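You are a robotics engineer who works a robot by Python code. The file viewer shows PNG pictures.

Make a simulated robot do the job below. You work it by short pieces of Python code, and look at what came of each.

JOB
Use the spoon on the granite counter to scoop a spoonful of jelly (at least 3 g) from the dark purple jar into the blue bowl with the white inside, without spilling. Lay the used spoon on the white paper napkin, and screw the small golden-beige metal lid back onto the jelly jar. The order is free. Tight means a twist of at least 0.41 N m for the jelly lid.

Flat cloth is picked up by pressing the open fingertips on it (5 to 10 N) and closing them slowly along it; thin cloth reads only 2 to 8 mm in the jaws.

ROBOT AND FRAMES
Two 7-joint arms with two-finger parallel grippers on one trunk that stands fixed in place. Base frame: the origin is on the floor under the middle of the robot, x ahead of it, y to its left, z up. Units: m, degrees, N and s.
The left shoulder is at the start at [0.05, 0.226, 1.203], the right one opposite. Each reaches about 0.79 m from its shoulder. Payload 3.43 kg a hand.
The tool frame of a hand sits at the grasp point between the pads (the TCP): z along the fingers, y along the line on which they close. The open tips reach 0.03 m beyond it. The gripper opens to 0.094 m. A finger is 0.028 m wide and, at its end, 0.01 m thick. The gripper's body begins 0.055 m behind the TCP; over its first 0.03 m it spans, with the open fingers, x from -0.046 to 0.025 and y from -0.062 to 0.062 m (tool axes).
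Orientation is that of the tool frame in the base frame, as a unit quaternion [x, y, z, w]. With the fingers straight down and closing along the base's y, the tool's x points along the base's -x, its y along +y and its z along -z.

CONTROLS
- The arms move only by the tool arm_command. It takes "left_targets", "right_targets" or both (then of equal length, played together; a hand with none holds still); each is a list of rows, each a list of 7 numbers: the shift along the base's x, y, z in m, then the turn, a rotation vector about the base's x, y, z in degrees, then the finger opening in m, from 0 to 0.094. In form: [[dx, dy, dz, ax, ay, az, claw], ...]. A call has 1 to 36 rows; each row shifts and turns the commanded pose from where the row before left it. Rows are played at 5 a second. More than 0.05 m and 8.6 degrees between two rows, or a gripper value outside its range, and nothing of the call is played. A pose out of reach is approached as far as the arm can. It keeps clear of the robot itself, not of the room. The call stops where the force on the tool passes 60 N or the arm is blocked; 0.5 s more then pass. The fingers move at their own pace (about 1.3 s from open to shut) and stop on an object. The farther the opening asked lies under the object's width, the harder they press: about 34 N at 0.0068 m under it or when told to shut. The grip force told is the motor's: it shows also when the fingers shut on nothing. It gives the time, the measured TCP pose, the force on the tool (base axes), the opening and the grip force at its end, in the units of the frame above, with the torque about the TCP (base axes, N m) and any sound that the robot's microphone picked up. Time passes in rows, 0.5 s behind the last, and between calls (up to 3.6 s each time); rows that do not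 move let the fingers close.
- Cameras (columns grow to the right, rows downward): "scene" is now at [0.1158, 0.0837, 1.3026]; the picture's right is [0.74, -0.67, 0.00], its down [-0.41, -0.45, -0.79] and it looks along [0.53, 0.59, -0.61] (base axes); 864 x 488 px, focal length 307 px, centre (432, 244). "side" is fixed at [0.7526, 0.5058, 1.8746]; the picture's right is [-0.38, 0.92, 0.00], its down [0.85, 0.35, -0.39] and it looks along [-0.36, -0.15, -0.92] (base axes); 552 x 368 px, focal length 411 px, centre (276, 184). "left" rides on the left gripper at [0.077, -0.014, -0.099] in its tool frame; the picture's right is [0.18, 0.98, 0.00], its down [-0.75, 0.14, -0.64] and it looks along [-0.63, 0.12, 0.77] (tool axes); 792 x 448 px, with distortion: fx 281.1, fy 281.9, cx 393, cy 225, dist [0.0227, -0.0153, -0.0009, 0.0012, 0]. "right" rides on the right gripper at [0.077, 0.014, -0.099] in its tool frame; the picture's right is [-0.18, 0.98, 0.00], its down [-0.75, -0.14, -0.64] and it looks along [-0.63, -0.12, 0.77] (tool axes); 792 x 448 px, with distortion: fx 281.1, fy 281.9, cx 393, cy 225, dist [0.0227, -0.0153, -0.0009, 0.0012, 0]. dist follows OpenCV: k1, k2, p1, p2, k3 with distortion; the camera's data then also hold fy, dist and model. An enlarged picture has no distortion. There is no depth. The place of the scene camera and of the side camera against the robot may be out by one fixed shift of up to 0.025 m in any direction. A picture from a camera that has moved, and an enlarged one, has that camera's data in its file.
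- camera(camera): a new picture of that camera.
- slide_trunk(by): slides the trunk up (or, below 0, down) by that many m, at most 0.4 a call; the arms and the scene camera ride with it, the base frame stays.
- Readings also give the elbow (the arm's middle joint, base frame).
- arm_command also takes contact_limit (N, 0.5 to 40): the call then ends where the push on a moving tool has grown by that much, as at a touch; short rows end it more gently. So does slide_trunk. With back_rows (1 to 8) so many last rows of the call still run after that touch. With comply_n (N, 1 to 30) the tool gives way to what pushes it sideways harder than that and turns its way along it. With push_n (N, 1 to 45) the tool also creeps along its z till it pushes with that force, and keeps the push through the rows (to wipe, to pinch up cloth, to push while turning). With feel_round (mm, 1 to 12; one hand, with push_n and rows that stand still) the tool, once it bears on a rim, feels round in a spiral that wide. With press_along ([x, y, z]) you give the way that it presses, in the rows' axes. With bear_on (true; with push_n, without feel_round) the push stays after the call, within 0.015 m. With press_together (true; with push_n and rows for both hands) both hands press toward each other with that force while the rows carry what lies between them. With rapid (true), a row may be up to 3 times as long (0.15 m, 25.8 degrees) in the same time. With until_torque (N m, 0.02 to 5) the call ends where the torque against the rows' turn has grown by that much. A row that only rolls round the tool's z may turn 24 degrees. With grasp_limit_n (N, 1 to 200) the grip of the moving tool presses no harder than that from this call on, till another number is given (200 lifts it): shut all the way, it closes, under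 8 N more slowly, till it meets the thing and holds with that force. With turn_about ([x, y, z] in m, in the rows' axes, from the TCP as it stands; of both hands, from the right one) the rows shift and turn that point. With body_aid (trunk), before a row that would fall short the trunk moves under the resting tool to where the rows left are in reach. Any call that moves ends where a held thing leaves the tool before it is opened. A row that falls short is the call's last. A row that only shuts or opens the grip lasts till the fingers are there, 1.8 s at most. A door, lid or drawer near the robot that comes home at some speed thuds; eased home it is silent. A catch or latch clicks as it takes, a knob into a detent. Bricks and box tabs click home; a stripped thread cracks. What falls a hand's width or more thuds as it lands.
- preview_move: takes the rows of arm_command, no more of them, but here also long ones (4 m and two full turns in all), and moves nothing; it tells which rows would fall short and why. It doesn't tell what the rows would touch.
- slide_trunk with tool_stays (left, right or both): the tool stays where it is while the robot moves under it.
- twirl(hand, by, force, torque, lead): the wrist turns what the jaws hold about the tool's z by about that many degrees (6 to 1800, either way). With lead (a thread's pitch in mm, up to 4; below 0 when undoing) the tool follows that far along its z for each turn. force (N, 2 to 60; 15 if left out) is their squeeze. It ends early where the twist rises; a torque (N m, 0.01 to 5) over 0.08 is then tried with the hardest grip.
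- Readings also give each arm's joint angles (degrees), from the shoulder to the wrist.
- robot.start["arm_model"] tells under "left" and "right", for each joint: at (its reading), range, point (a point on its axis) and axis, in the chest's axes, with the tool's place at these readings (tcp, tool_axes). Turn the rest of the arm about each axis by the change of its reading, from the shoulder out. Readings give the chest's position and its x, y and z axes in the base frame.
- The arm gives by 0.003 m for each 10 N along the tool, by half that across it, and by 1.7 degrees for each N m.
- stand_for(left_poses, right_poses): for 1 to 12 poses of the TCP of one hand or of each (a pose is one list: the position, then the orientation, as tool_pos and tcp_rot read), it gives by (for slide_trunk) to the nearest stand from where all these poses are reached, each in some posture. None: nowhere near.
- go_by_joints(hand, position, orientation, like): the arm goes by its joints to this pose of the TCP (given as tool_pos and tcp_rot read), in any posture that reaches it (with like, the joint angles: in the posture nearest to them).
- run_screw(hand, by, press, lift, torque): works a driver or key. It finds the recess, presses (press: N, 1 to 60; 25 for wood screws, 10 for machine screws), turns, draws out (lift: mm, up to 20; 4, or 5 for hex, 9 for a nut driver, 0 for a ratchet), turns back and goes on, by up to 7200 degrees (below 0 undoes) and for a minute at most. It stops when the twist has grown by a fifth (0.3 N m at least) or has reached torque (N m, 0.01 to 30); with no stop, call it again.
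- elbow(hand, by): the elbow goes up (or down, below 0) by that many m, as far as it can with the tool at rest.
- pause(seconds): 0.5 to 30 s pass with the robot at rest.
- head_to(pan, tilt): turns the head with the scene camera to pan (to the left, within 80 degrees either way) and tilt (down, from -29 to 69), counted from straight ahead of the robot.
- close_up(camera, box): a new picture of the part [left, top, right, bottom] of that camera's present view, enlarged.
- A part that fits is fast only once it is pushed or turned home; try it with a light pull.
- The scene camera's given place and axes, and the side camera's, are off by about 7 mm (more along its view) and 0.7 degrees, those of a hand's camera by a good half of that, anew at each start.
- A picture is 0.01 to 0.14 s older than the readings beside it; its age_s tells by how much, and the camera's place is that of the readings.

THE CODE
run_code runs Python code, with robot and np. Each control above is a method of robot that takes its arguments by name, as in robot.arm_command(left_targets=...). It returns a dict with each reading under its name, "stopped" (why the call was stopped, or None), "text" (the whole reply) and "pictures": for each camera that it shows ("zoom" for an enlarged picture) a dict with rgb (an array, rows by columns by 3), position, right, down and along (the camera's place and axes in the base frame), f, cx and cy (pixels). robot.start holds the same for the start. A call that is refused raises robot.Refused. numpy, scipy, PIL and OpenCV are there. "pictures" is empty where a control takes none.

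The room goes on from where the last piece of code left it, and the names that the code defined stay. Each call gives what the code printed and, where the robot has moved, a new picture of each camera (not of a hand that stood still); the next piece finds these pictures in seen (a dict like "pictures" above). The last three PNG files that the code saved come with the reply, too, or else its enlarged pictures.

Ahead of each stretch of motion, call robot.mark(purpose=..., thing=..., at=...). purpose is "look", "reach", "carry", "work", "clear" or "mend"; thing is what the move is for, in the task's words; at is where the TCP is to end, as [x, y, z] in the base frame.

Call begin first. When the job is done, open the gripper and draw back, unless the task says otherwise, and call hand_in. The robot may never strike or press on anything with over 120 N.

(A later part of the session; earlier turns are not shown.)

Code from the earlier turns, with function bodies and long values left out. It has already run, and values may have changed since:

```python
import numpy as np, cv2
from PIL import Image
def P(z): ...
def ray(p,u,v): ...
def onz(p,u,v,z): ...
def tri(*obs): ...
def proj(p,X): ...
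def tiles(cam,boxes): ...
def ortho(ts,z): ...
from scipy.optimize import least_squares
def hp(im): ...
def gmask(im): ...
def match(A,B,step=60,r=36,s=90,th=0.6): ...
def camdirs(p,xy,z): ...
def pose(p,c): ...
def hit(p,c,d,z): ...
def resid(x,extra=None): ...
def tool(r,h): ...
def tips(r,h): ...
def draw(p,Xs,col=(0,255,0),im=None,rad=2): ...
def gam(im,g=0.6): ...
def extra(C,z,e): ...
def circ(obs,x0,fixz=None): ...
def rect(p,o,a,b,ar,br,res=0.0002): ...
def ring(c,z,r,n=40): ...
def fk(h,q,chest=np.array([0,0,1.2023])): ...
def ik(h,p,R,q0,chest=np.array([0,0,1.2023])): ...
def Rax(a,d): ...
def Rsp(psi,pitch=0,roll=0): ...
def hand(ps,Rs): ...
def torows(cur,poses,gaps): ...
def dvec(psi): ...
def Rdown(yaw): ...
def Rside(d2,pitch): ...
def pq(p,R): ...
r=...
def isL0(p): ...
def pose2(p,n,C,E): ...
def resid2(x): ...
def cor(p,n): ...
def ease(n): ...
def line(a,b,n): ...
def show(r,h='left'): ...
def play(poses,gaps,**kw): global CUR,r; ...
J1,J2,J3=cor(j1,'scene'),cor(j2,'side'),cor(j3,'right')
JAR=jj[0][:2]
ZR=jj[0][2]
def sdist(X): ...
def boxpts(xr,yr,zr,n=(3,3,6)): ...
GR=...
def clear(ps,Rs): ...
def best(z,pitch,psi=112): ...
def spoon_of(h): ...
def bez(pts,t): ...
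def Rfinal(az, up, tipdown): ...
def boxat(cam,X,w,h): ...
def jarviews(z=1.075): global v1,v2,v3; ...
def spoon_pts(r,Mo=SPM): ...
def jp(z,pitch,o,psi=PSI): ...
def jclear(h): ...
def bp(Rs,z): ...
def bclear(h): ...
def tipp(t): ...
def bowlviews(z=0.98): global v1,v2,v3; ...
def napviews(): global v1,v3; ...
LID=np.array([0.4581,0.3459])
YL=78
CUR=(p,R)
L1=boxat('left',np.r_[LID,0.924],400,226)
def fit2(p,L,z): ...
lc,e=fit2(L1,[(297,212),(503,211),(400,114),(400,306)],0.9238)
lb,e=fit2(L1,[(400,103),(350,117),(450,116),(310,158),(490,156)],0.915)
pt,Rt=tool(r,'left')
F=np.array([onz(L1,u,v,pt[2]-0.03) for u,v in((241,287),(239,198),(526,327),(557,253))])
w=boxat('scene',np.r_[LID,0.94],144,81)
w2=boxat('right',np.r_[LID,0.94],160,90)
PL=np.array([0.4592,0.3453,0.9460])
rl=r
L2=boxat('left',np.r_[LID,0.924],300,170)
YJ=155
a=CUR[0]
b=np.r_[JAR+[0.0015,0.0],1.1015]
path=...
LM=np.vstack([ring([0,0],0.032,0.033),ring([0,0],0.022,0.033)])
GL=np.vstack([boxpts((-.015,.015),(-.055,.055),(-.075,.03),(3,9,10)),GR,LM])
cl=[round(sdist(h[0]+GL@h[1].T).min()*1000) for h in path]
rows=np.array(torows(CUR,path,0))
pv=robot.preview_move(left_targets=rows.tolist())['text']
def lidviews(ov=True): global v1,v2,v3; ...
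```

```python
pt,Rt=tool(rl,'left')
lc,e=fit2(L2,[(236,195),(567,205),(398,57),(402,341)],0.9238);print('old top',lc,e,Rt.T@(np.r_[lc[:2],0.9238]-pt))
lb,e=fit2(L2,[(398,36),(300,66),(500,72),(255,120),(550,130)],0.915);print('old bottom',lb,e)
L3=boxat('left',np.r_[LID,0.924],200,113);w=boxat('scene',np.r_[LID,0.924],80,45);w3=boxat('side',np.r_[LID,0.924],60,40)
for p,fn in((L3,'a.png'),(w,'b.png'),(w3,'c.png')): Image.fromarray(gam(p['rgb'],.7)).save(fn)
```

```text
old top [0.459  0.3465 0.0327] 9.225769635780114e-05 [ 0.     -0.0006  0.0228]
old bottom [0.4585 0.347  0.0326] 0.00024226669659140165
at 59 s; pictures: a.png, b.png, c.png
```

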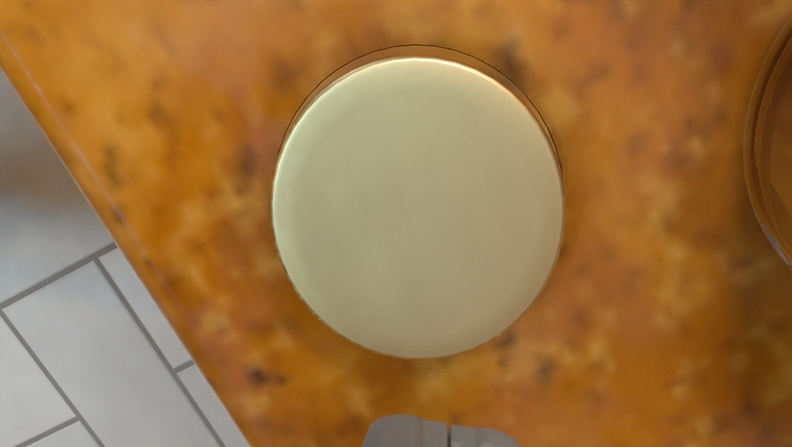

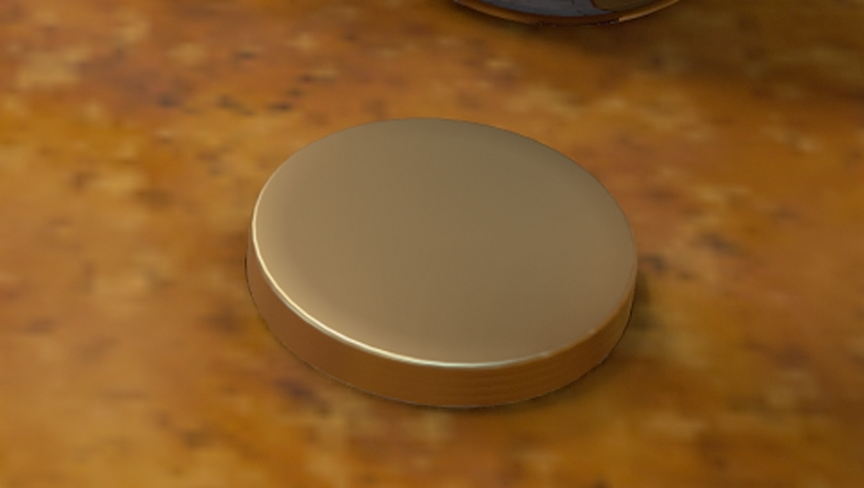

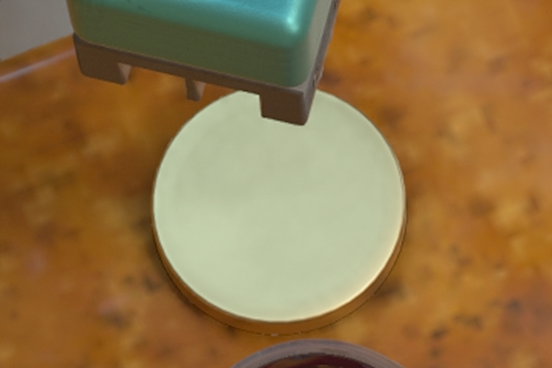

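```python
lc,e=fit2(L3,[(273,208),(563,208),(417,57),(418,358)],0.9238);print(lc,e)
ls,e=fit2(w,[(252,228),(637,255),(425,118),(465,366)],0.9243);print(ls,e)
ld,e=fit2(w3,[(153,205),(403,204),(279,322)],0.9243);print(ld,e)
LID=(ls[:2]+ld[:2])/2;YL=76
PL=np.r_[(LID+[0.0011,-0.0006]+lc[:2]+[0.0002,-0.0015])/2,0.9460];print(PL)
a=CUR[0];b=PL+[0,0,0.016];y0=np.degrees(np.arctan2(CUR[1][1,0],CUR[1][0,0]))
path=[(bez([a,b+[0,0,0.07],b+[0,0,0.04],b],t),Rdown(y0+(YL-y0)*min(1,1.6*t))) for t in ease(11)]
GO=np.vstack([boxpts((-.015,.015),(-.059,.059),(-.075,.03),(3,9,10)),GR])
cl=[round(sdist(h[0]+GO@h[1].T).min()*1000) for h in path+[(PL,Rdown(YL))]];print(cl)
assert min(cl)>=10
robot.mark(purpose='mend',thing='golden-beige metal lid',at=[*map(float,PL)])
play(path,0.08)
assert not r['stopped'] and r['left_finger_gap']>0.078
play([(b+[0,0,-d],Rdown(YL)) for d in (0.005,0.010,0.013,0.015,0.016,0.017,0.018,0.019,0.020,0.021,0.022)],0.076,contact_limit=2.5)
L2=boxat('left',np.r_[LID,0.924],300,170);Image.fromarray(L2['rgb']).save('a.png')
Image.fromarray(boxat('scene',np.r_[LID,0.93],144,81)['rgb']).save('b.png')
```

```text
[0.4622 0.3482 0.0326] 9.964067138477221e-05
[0.4624 0.3476 0.033 ] 1.624064574062908e-05
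[0.4627 0.3477 0.0326] 1.7810758855906794e-15
[0.463  0.3469 0.946 ]
[14, 12, 13, 17, 21, 25, 25, 25, 21, 19, 19, 14]
stopped: None
time_s: 61.9
left_tool_pos: [0.462, 0.3468, 0.9601]
left_tcp_rot: [0.786, 0.618, -0.001, -0.003]
left_ft_force: [0.1, 0.5, -1.3]
left_ft_torque: [0.02, 0.01, 0.0]
left_finger_gap: 0.0797
left_finger_force: 0.1
left_joint angles: [77.0, 62.5, -82.4, 94.9, -96.1, 86.8, 108.4]
left_elbow: [0.2053, 0.485, 1.1695]
left joints allow a turn about the tool's z of: [280.0, -60.0]
chest position: [-0.0001, -0.0, 1.2019]
stopped: stopped in row 7 (left hand): the force on the tool changed by as much as was asked; the commanded pose now lies on the row's line, as far along as the tool got
time_s: 63.8
left_tool_pos: [0.4626, 0.3471, 0.9463]
left_tcp_rot: [0.789, 0.615, -0.001, -0.001]
left_ft_force: [-0.3, 0.0, -0.1]
left_ft_torque: [0.0, -0.01, -0.02]
left_finger_gap: 0.0759
left_finger_force: 0.1
left_joint angles: [75.4, 62.1, -82.9, 94.1, -97.1, 84.8, 107.7]
left_elbow: [0.2042, 0.4815, 1.1667]
left joints allow a turn about the tool's z of: [280.0, -60.0]
chest position: [-0.0001, -0.0, 1.2018]
stopped in row 7 (left hand): the force on the tool changed by as much as was asked; the commanded pose now lies on the row's line, as far along as the tool got
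at 64 s; pictures: scene, left, side, a.png, b.png
```

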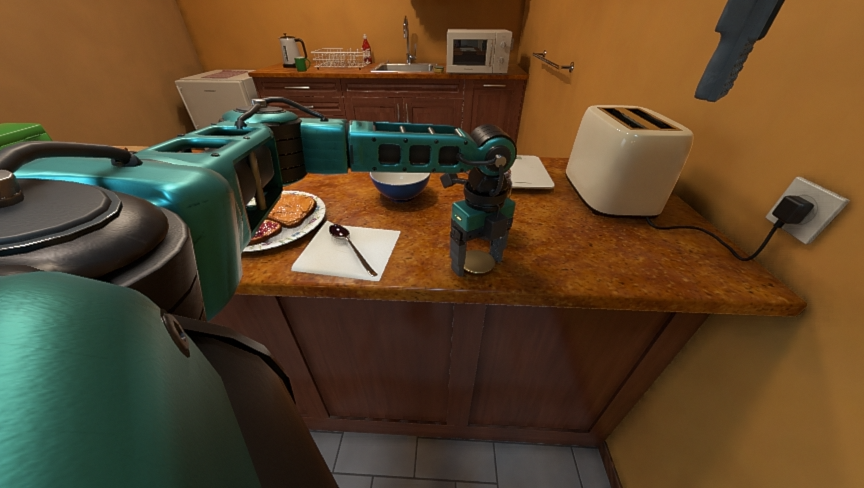

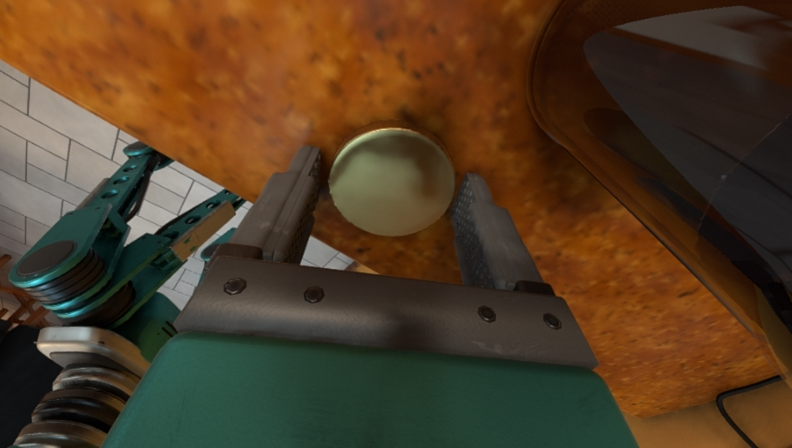

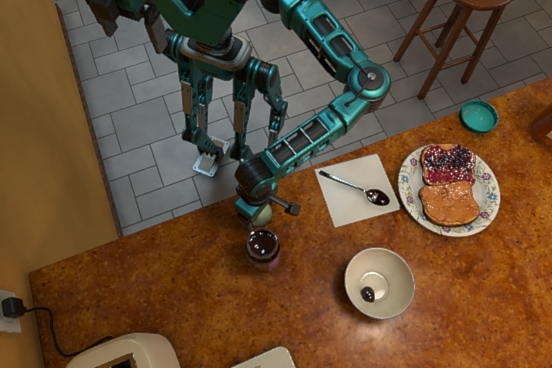

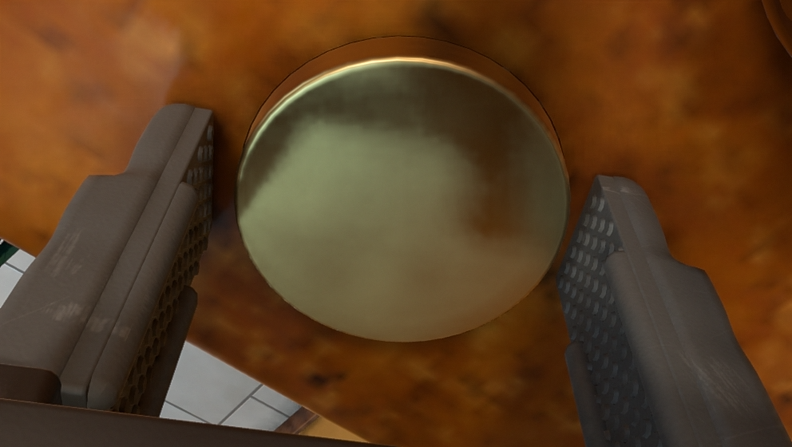

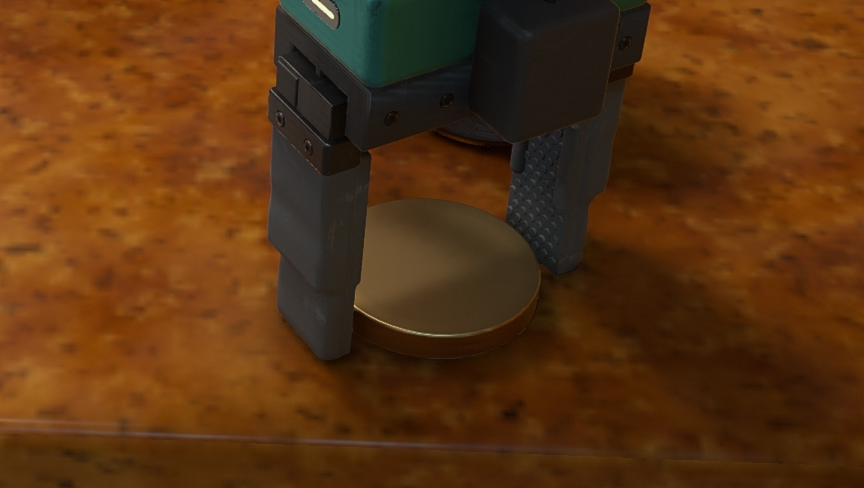

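```python
CUR=(np.r_[PL[:2],0.9462],Rdown(YL))
play([(CUR[0]+[0,0,-0.0004],CUR[1])]*2,0.0,grasp_limit_n=14)
def lidzoom(): return cor(robot.close_up(camera='left',box=[290,115,500,245]),'left')
La=lidzoom();rl=r
play(line(CUR,(CUR[0]+[0,0,0.012],CUR[1]),3),0.0)
Lb=lidzoom()
Image.fromarray(np.vstack([La['rgb'],Lb['rgb']])).save('a.png')
Image.fromarray(boxat('scene',np.r_[LID,0.94],144,81)['rgb']).save('b.png')
```

```text
stopped: None
time_s: 65.1
left_tool_pos: [0.4627, 0.347, 0.9463]
left_tcp_rot: [0.789, 0.615, -0.001, -0.001]
left_ft_force: [0.2, -0.2, 2.4]
left_ft_torque: [0.0, 0.08, 0.0]
left_finger_gap: 0.067
left_finger_force: 13.4
left_joint angles: [75.4, 62.1, -82.9, 94.1, -97.2, 84.8, 107.7]
left_elbow: [0.2042, 0.4815, 1.1667]
left joints allow a turn about the tool's z of: [280.0, -60.0]
chest position: [-0.0003, -0.0001, 1.2019]
stopped: None
time_s: 66.0
left_tool_pos: [0.4625, 0.3479, 0.9566]
left_tcp_rot: [0.789, 0.615, -0.001, -0.001]
left_ft_force: [-0.4, 0.3, 0.0]
left_ft_torque: [-0.01, -0.03, -0.02]
left_finger_gap: 0.067
left_finger_force: 13.1
left_joint angles: [76.4, 62.4, -82.3, 94.7, -96.5, 86.3, 107.8]
left_elbow: [0.2027, 0.4859, 1.167]
left joints allow a turn about the tool's z of: [280.0, -60.0]
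chest position: [-0.0001, -0.0, 1.2018]
at 66 s; pictures: scene, left, side, a.png, b.png
```

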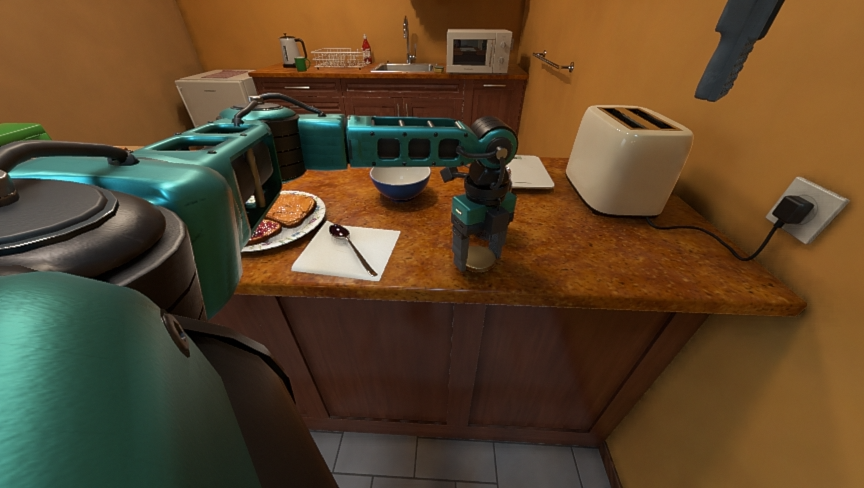

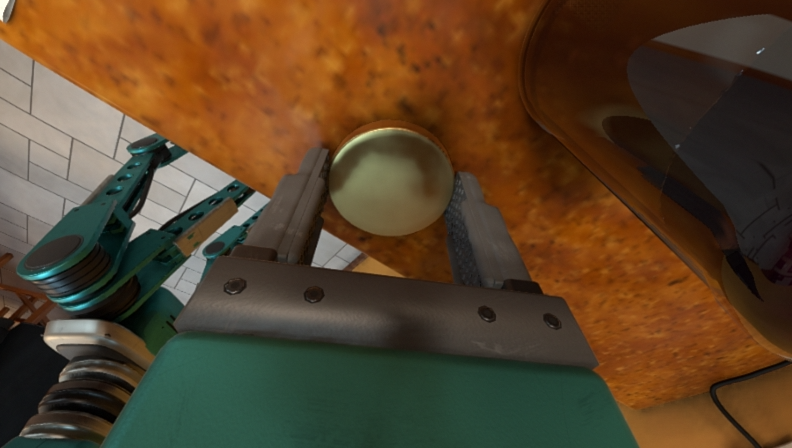

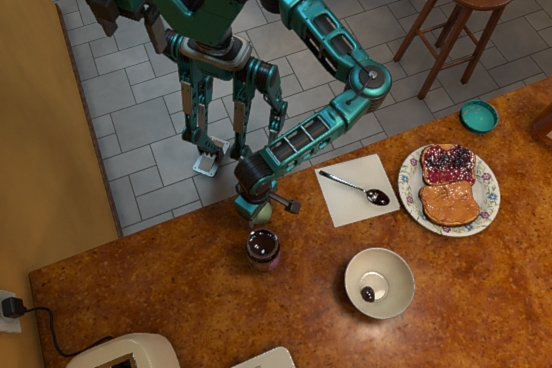

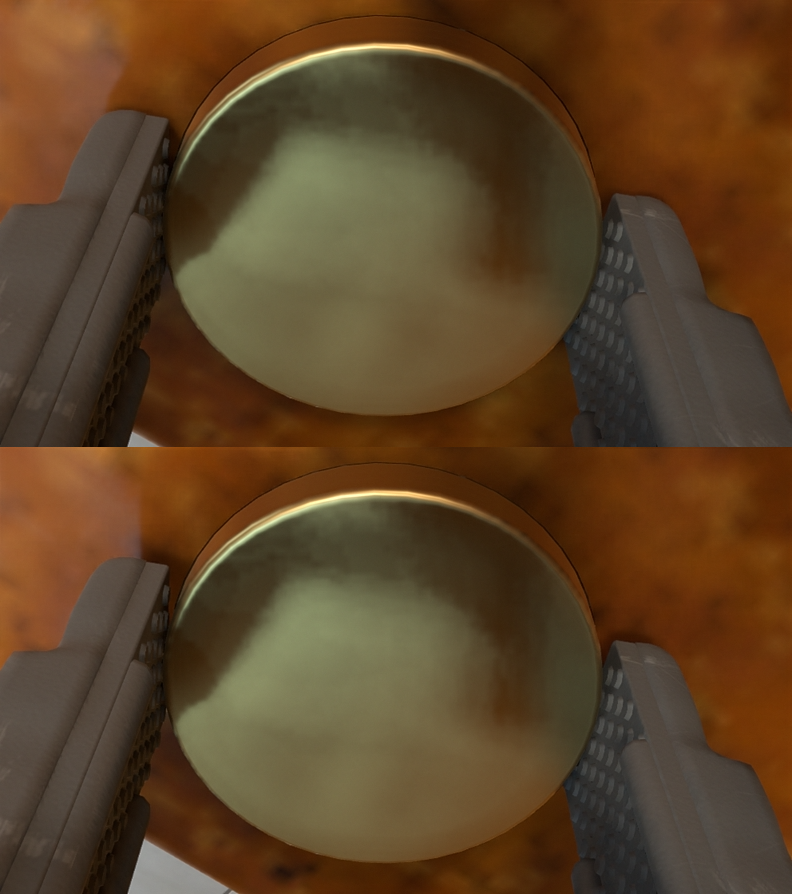

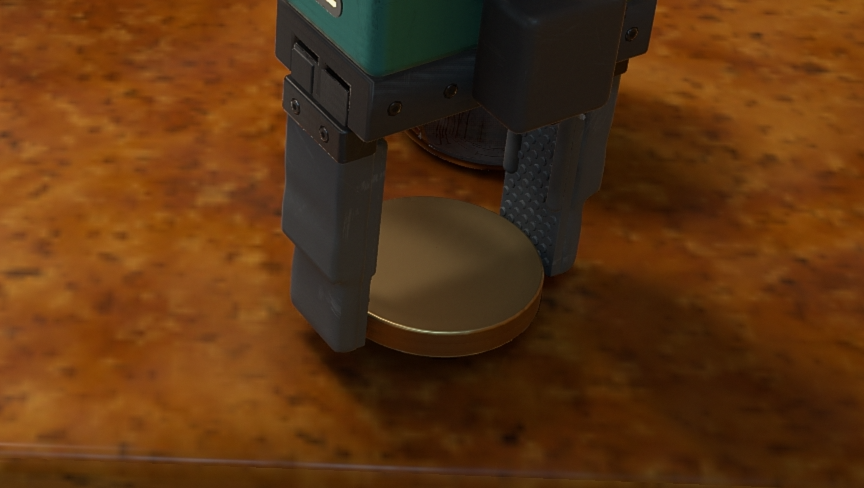

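```python
a=CUR[0];b=np.r_[JAR+[0.0015,0.0],1.100]
path=[(bez([a,a+[-0.012,-0.007,0.10],a+[-0.005,-0.003,0.20],b+[-0.01,-0.005,0.04],b],t),Rdown(YL+(YJ-YL)*(3*t*t-2*t**3))) for t in (lambda t:0.3*t+0.7*(3*t*t-2*t**3))(np.arange(1,25)/24)]
LM=np.vstack([ring([0,0],0.0313,0.0327),ring([0,0],0.0222,0.0327)])
cl=[round(sdist(h[0]+GL@h[1].T).min()*1000) for h in path];print(cl)
pv=robot.preview_move(left_targets=torows(CUR,path,0))['text'];print(pv)
assert 'every row' in pv and min(cl)>=10
robot.mark(purpose='carry',thing='golden-beige metal lid',at=[float(b[0]),float(b[1]),1.085])
play(path,0.0)
lidviews();Lc=lidzoom()
```

```text
[20, 21, 25, 28, 29, 27, 24, 19, 19, 12, 16, 25, 32, 35, 38, 38, 36, 33, 30, 25, 21, 17, 13, 11]
every row is in reach
stopped: None
time_s: 71.1
left_tool_pos: [0.5583, 0.4031, 1.0983]
left_tcp_rot: [0.218, 0.976, 0.0, -0.002]
left_ft_force: [0.2, -0.4, -0.3]
left_ft_torque: [0.03, -0.01, -0.01]
left_finger_gap: 0.067
left_finger_force: 13.4
left_joint angles: [93.2, 46.3, -77.2, 56.5, -96.5, 104.0, 164.5]
left_elbow: [0.2714, 0.4329, 1.2211]
left joints allow a turn about the tool's z of: [330.0, 0.0]
chest position: [-0.0001, -0.0, 1.2025]
at 71 s; pictures: scene, left, side, a.png, b.png, c.png
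```

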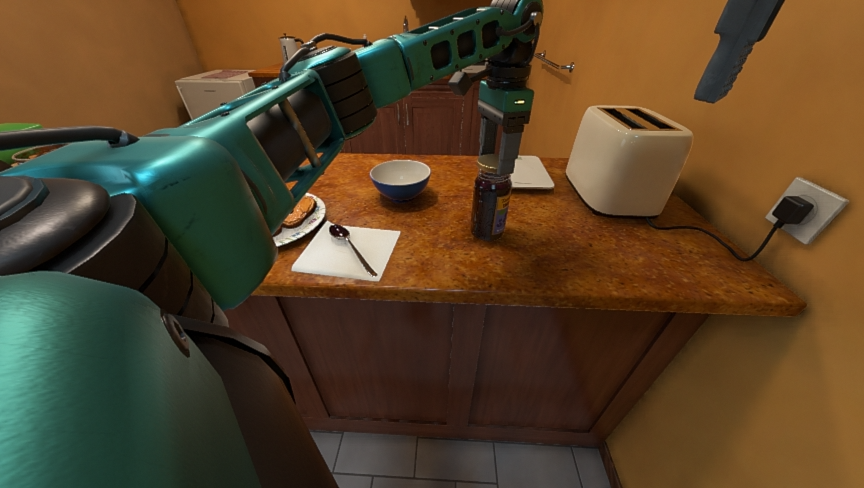

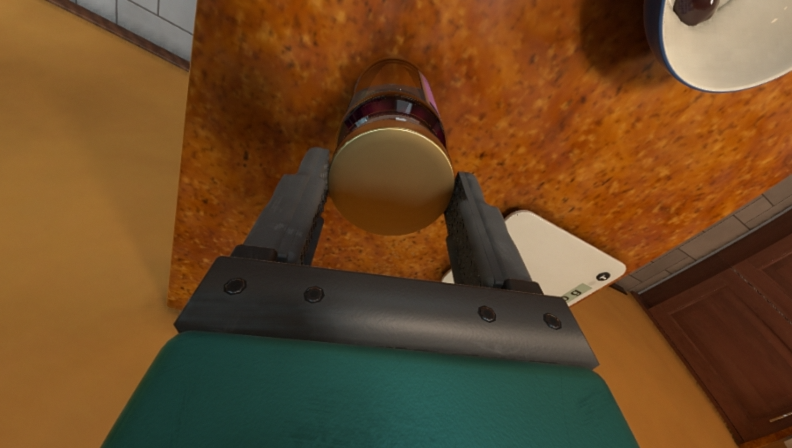

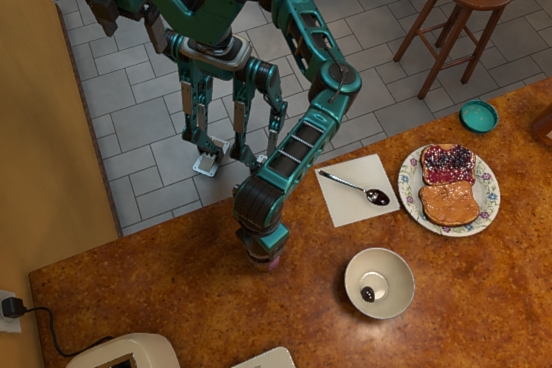

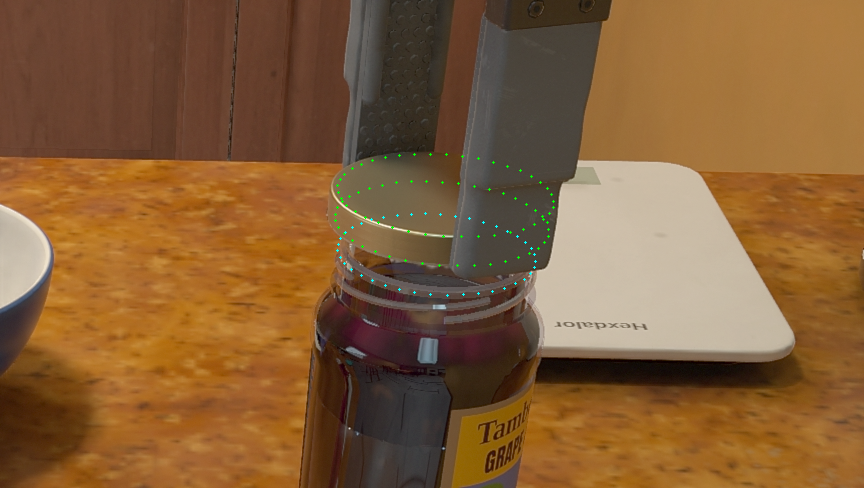

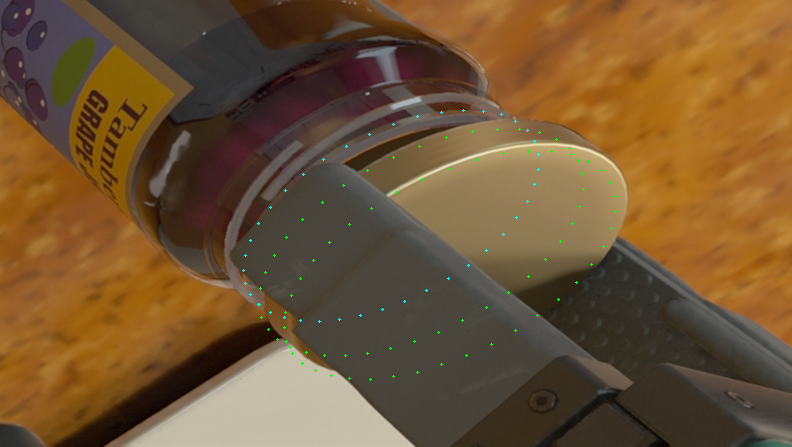

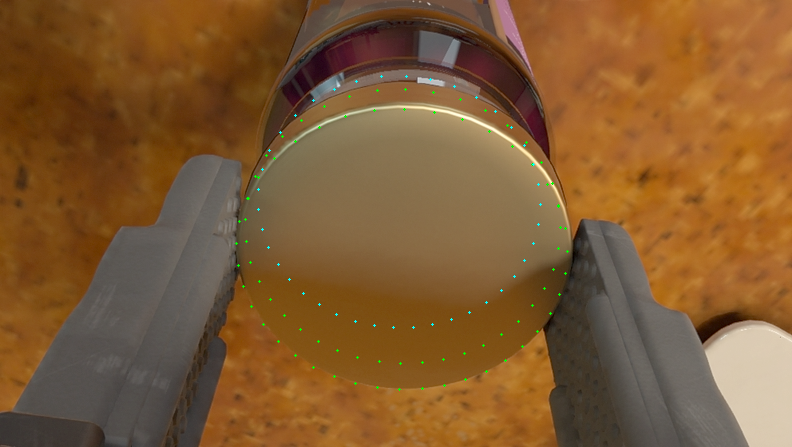

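```python
print('lid top',circ([(v1,[(331,187),(430,152),(440,236),(365,161),(365,221)]),(v2,[(627,195),(550,144),(400,187),(470,155),(590,266),(600,154)])],[.557,.403,1.076,.0327]))
print('lid bottom',circ([(v1,[(328,213),(400,260),(440,265),(350,241)]),(v2,[(520,119),(440,134),(380,161),(570,127)])],[.557,.403,1.067,.0327]))
print('jar',JAR, 'from these two cameras', circ([(J1,[(352,57),(550,76),(440,21),(460,108)]),(J3,[(381,375),(627,288),(560,244),(448,417)])],[.56,.4,1.05,.03]))
print('left cam lid',fit2(v3,[(237,250),(571,250),(405,103),(405,388)],1.0761))
q=cor(robot.close_up(camera='left',box=[310,50,480,170]),'left')
im=gam(q['rgb'],.6)
for z_,r_,c in((0.922,0.0366,(255,255,0)),(1.024,0.0366,(255,255,0)),(ZR,0.0305,(0,255,255))): im=draw(q,ring(JAR,z_,r_,60),c,im=im,rad=1)
Image.fromarray(im).save('a.png')
im=gam(v1['rgb'],.6)
for z_,r_,c in((0.99,0.0366,(255,255,0)),(1.024,0.0366,(255,255,0))): im=draw(v1,ring(JAR,z_,r_,60),c,im=im,rad=1)
Image.fromarray(im).save('b.png')
```

```text
lid top (array([0.5554, 0.4027, 1.0772, 0.033 ]), np.float64(0.5034385714237476))
lid bottom (array([0.5559, 0.4031, 1.0685, 0.0337]), np.float64(0.28025891871028275))
jar [0.5568 0.4026] from these two cameras (array([0.5573, 0.4023, 1.0575, 0.0309]), np.float64(1.094241076344644))
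left cam lid (array([0.5575, 0.4037, 0.0329]), np.float64(2.9816731508501952e-05))
at 71 s; pictures: a.png, b.png
```

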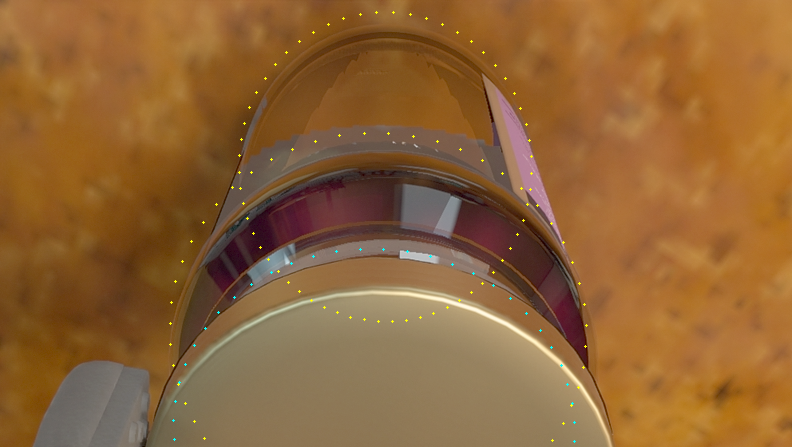

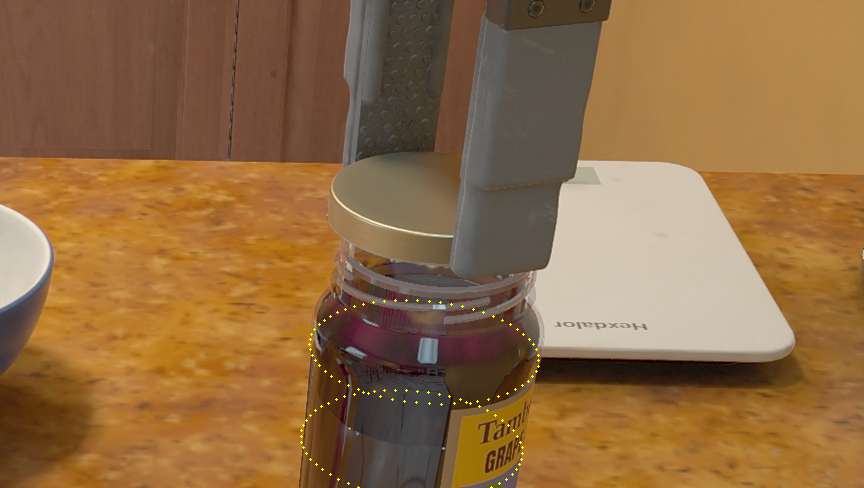

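```python
p=CUR[0]+[0.0018,-0.0013,0];R=CUR[1];PJ=p[:2].copy()
play([(np.r_[PJ,z],R) for z in (1.097,1.094,1.092,1.090,1.0885,1.087,1.086,1.085,1.084,1.083,1.082,1.081,1.080,1.079,1.078,1.077)],0.0,contact_limit=4)
lidviews(False)
```

```text
stopped: stopped in row 9 (left hand): the force on the tool changed by as much as was asked; the commanded pose now lies on the row's line, as far along as the tool got
time_s: 73.4
left_tool_pos: [0.5609, 0.402, 1.0865]
left_tcp_rot: [0.218, 0.976, 0.0, -0.002]
left_ft_force: [0.7, -1.1, 0.6]
left_ft_torque: [-0.01, 0.0, 0.0]
left_finger_gap: 0.067
left_finger_force: 13.2
left_joint angles: [91.7, 46.2, -77.3, 56.6, -96.7, 102.4, 164.7]
left_elbow: [0.2721, 0.433, 1.2149]
left joints allow a turn about the tool's z of: [330.0, 0.0]
chest position: [-0.0001, -0.0001, 1.2025]
stopped in row 9 (left hand): the force on the tool changed by as much as was asked; the commanded pose now lies on the row's line, as far along as the tool got
at 73 s; pictures: scene, left, side, a.png, b.png, c.png
```

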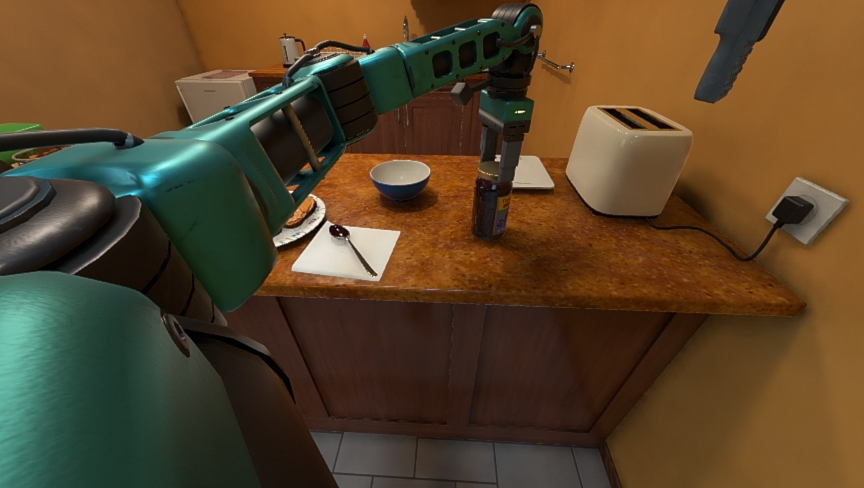

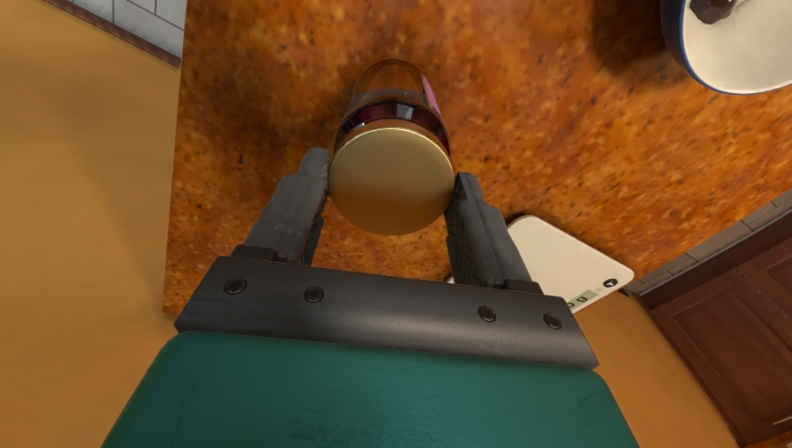

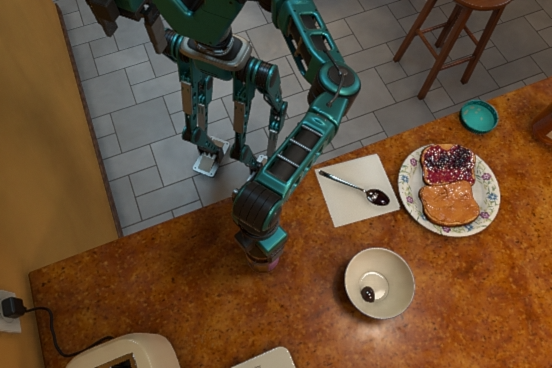

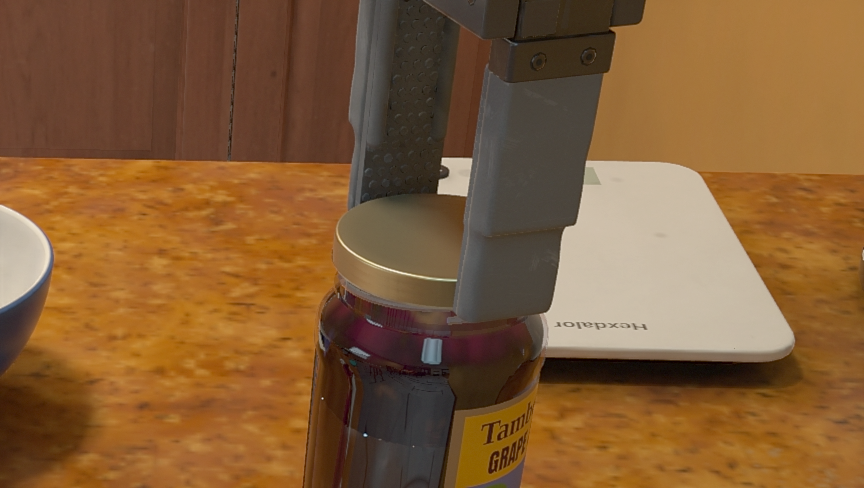

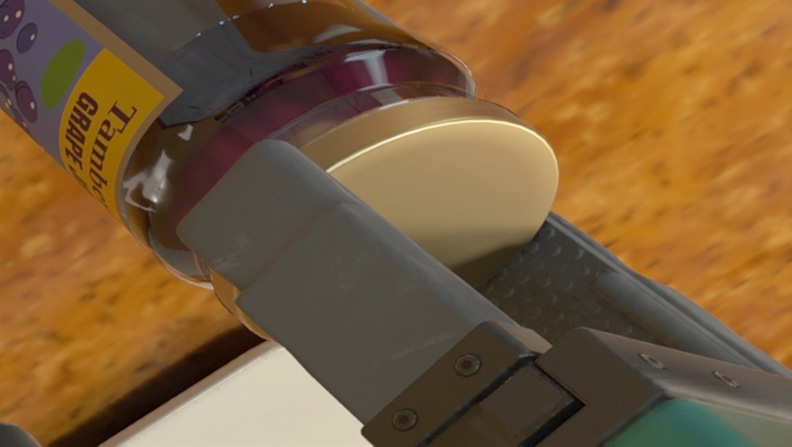

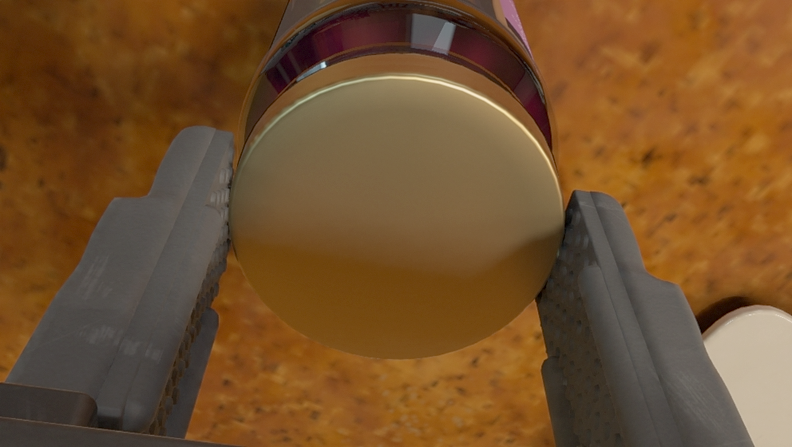

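```python
def warp_to(src,dst,X):
    # view src redrawn in the pixels of dst, for things at the distance of X
    h,w=dst['rgb'].shape[:2];u,v=np.meshgrid(np.arange(w)+.5,np.arange(h)+.5)
    d=((u-dst['cx'])/dst['f'])[...,None]*dst['right']+((v-dst['cy'])/dst['f'])[...,None]*dst['down']+dst['along']
    D=dst['position']+d*((X-dst['position'])@dst['along'])-src['position'];ww=D@src['along']
    return cv2.remap(src['rgb'],(src['f']*(D@src['right'])/ww+src['cx']-.5).astype(np.float32),(src['f']*(D@src['down'])/ww+src['cy']-.5).astype(np.float32),cv2.INTER_LINEAR)
def shift(A,B,x,y,rr=22,s=40):
    a=A[y-rr:y+rr+1,x-rr:x+rr+1];Bp=cv2.copyMakeBorder(B,s,s,s,s,cv2.BORDER_REPLICATE);b=Bp[y-rr:y+rr+2*s+1,x-rr:x+rr+2*s+1]
    res=cv2.matchTemplate(b,a,cv2.TM_CCOEFF_NORMED);_,mx,_,(i,j)=cv2.minMaxLoc(res);return i-s,j-s,round(mx,2)
def jarcheck():
    n1=cor(robot.close_up(camera='scene',box=[452,160,532,241]),'scene');n3=cor(robot.close_up(camera='right',box=[575,130,695,220]),'right')
    X=np.r_[JAR,0.98];W1=warp_to(n1,J1,X);W3=warp_to(n3,J3,X)
    print('scene label top, bottom, granite',[shift(J1['rgb'],W1,*q) for q in((472,230),(445,432),(200,350))])
    print('right label top, bottom, granite',[shift(J3['rgb'],W3,*q) for q in((320,225),(185,112),(480,60))])
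    Image.fromarray(np.hstack([gam(J1['rgb'][:,250:620],.7),gam(W1[:,250:620],.7)])).save('a.png')
    Image.fromarray(np.vstack([gam(J3['rgb'],.7),gam(W3,.7)])).save('b.png')
jarcheck()
```

```text
scene label top, bottom, granite [(4, 1, 0.99), (3, 1, 0.98), (0, 0, 0.99)]
right label top, bottom, granite [(-4, 2, 1.0), (-3, 2, 0.99), (0, 0, 0.97)]
at 73 s; pictures: a.png, b.png
```

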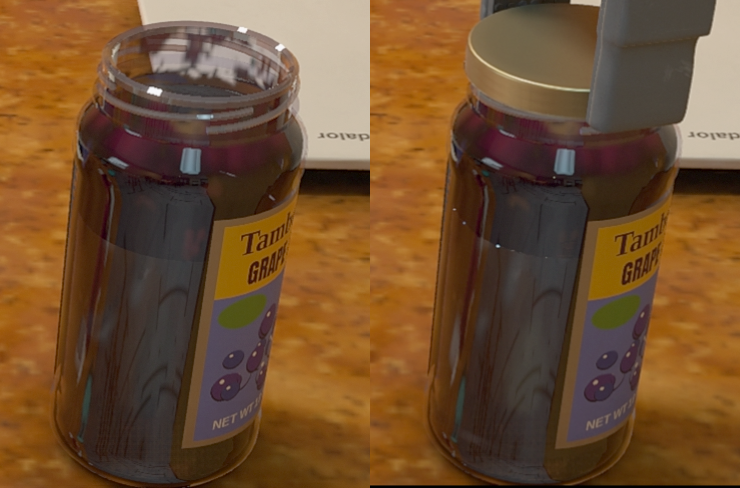

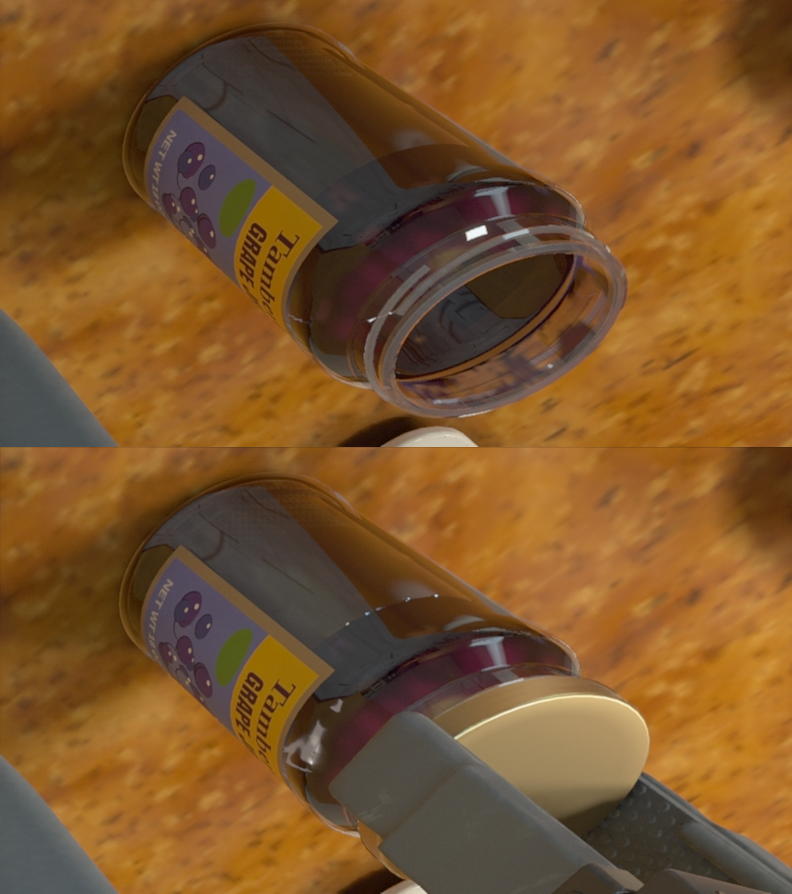

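```python
robot.mark(purpose='work',thing='golden-beige metal lid',at=[float(PJ[0]),float(PJ[1]),1.081])
def turn(deg,step,**kw):
    global r,CUR
    n=int(round(deg/step));r=robot.arm_command(left_targets=[[0,0,0,0,0,0,0.0]]*kw.pop('wait',0)+[[0,0,0,0,0,-step,0.0]]*n,**kw);CUR=tool(r,'left');show(r)
    print('yaw',np.degrees(np.arctan2(CUR[1][1,0],CUR[1][0,0])).round(1))
turn(24,8,wait=2,push_n=8,until_torque=0.15,grasp_limit_n=22)
jarcheck()
```

```text
stopped: None
time_s: 74.9
left_tool_pos: [0.5605, 0.4016, 1.086]
left_tcp_rot: [0.413, 0.911, 0.001, 0.001]
left_ft_force: [0.3, -2.0, 6.6]
left_ft_torque: [-0.09, 0.0, 0.03]
left_finger_gap: 0.0666
left_finger_force: 19.3
left_joint angles: [91.7, 46.5, -77.6, 57.1, -96.5, 102.0, 141.3]
left_elbow: [0.2737, 0.4335, 1.2155]
left joints allow a turn about the tool's z of: [310.0, -30.0]
chest position: [-0.0, -0.0002, 1.2037]
yaw 131.2
scene label top, bottom, granite [(3, 1, 0.99), (3, 1, 0.99), (0, 0, 0.99)]
right label top, bottom, granite [(0, -3, 1.0), (0, -3, 0.99), (4, -5, 0.98)]
at 75 s; pictures: scene, left, side, a.png, b.png
```

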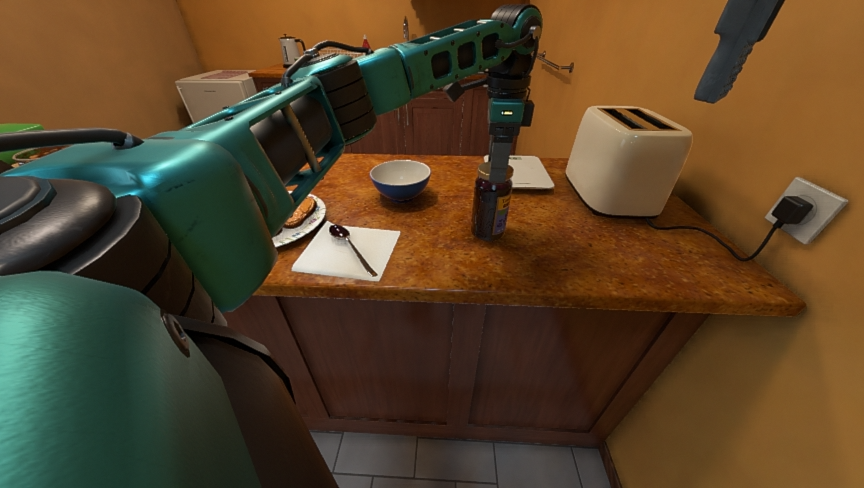

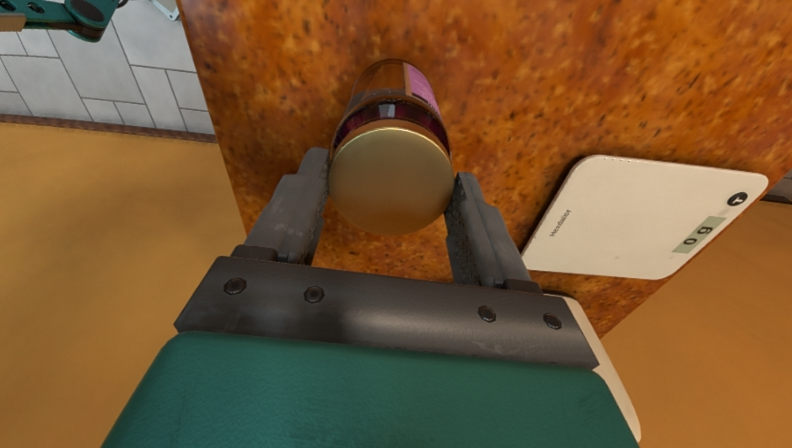

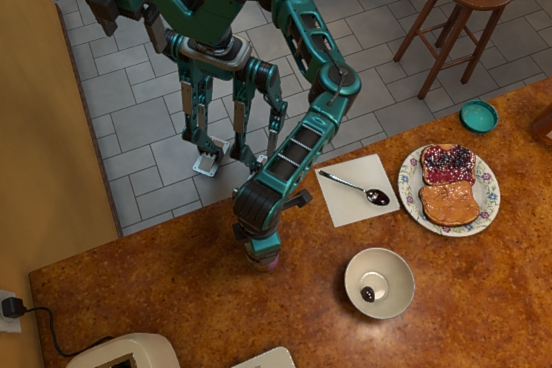

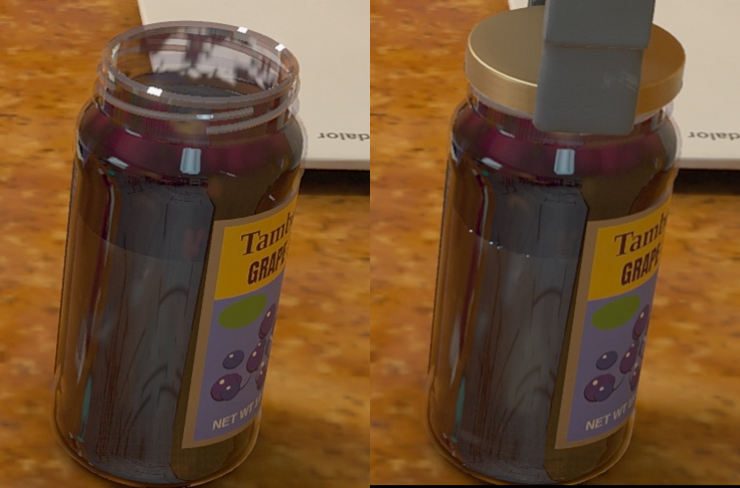

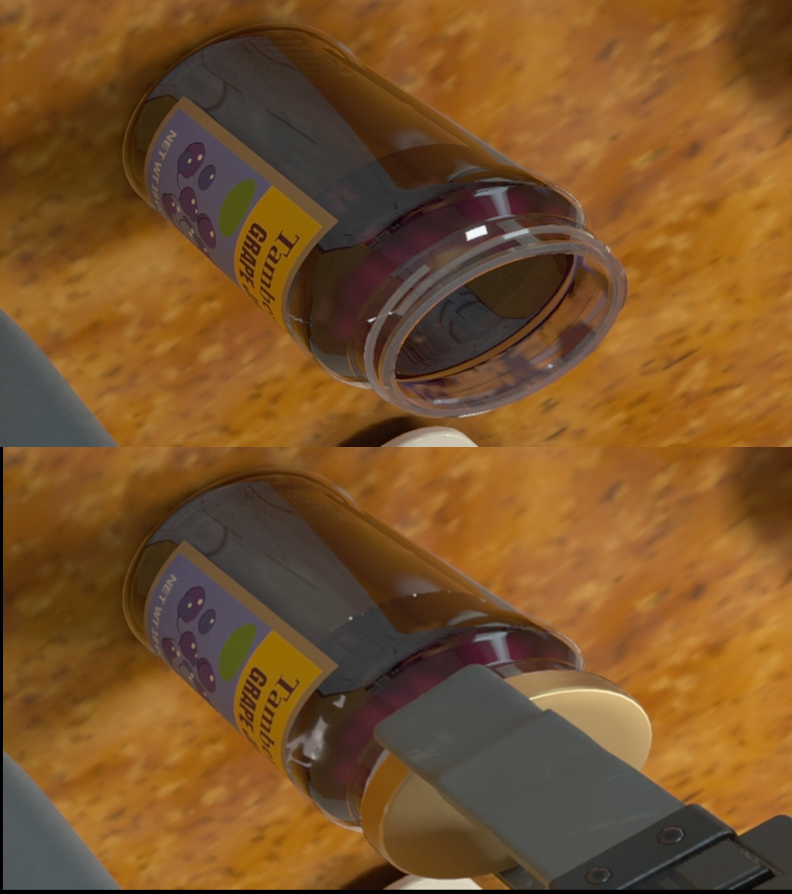

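```python
r=robot.arm_command(left_targets=[[0,0,0,0,0,-s,0.0] for s in [10]+[15]*11+[10]*4+[7]*12],push_n=12,until_torque=0.15);CUR=tool(r,'left');show(r)
print('yaw',np.degrees(np.arctan2(CUR[1][1,0],CUR[1][0,0])).round(1))
jarcheck()
```

```text
stopped: stopped in row 6 (left hand): the torque grew by the amount asked; the commanded pose is now the measured one
time_s: 76.5
left_tool_pos: [0.5616, 0.4021, 1.0829]
left_tcp_rot: [0.82, 0.573, 0.002, 0.005]
left_ft_force: [1.3, -1.9, 0.8]
left_ft_torque: [-0.01, -0.27, -0.02]
left_finger_gap: 0.0667
left_finger_force: 19.7
left_joint angles: [91.7, 46.8, -77.9, 57.3, -96.0, 101.3, 79.9]
left_elbow: [0.2733, 0.4333, 1.2142]
left joints allow a turn about the tool's z of: [250.0, -90.0]
chest position: [0.0004, 0.0001, 1.2035]
stopped in row 6 (left hand): the torque grew by the amount asked; the commanded pose is now the measured one
yaw 69.9
scene label top, bottom, granite [(-4, -1, 0.97), (-3, -1, 0.95), (0, 0, 0.98)]
right label top, bottom, granite [(9, -7, 0.98), (7, -6, 0.94), (4, -5, 0.98)]
at 77 s; pictures: scene, left, side, a.png, b.png
```

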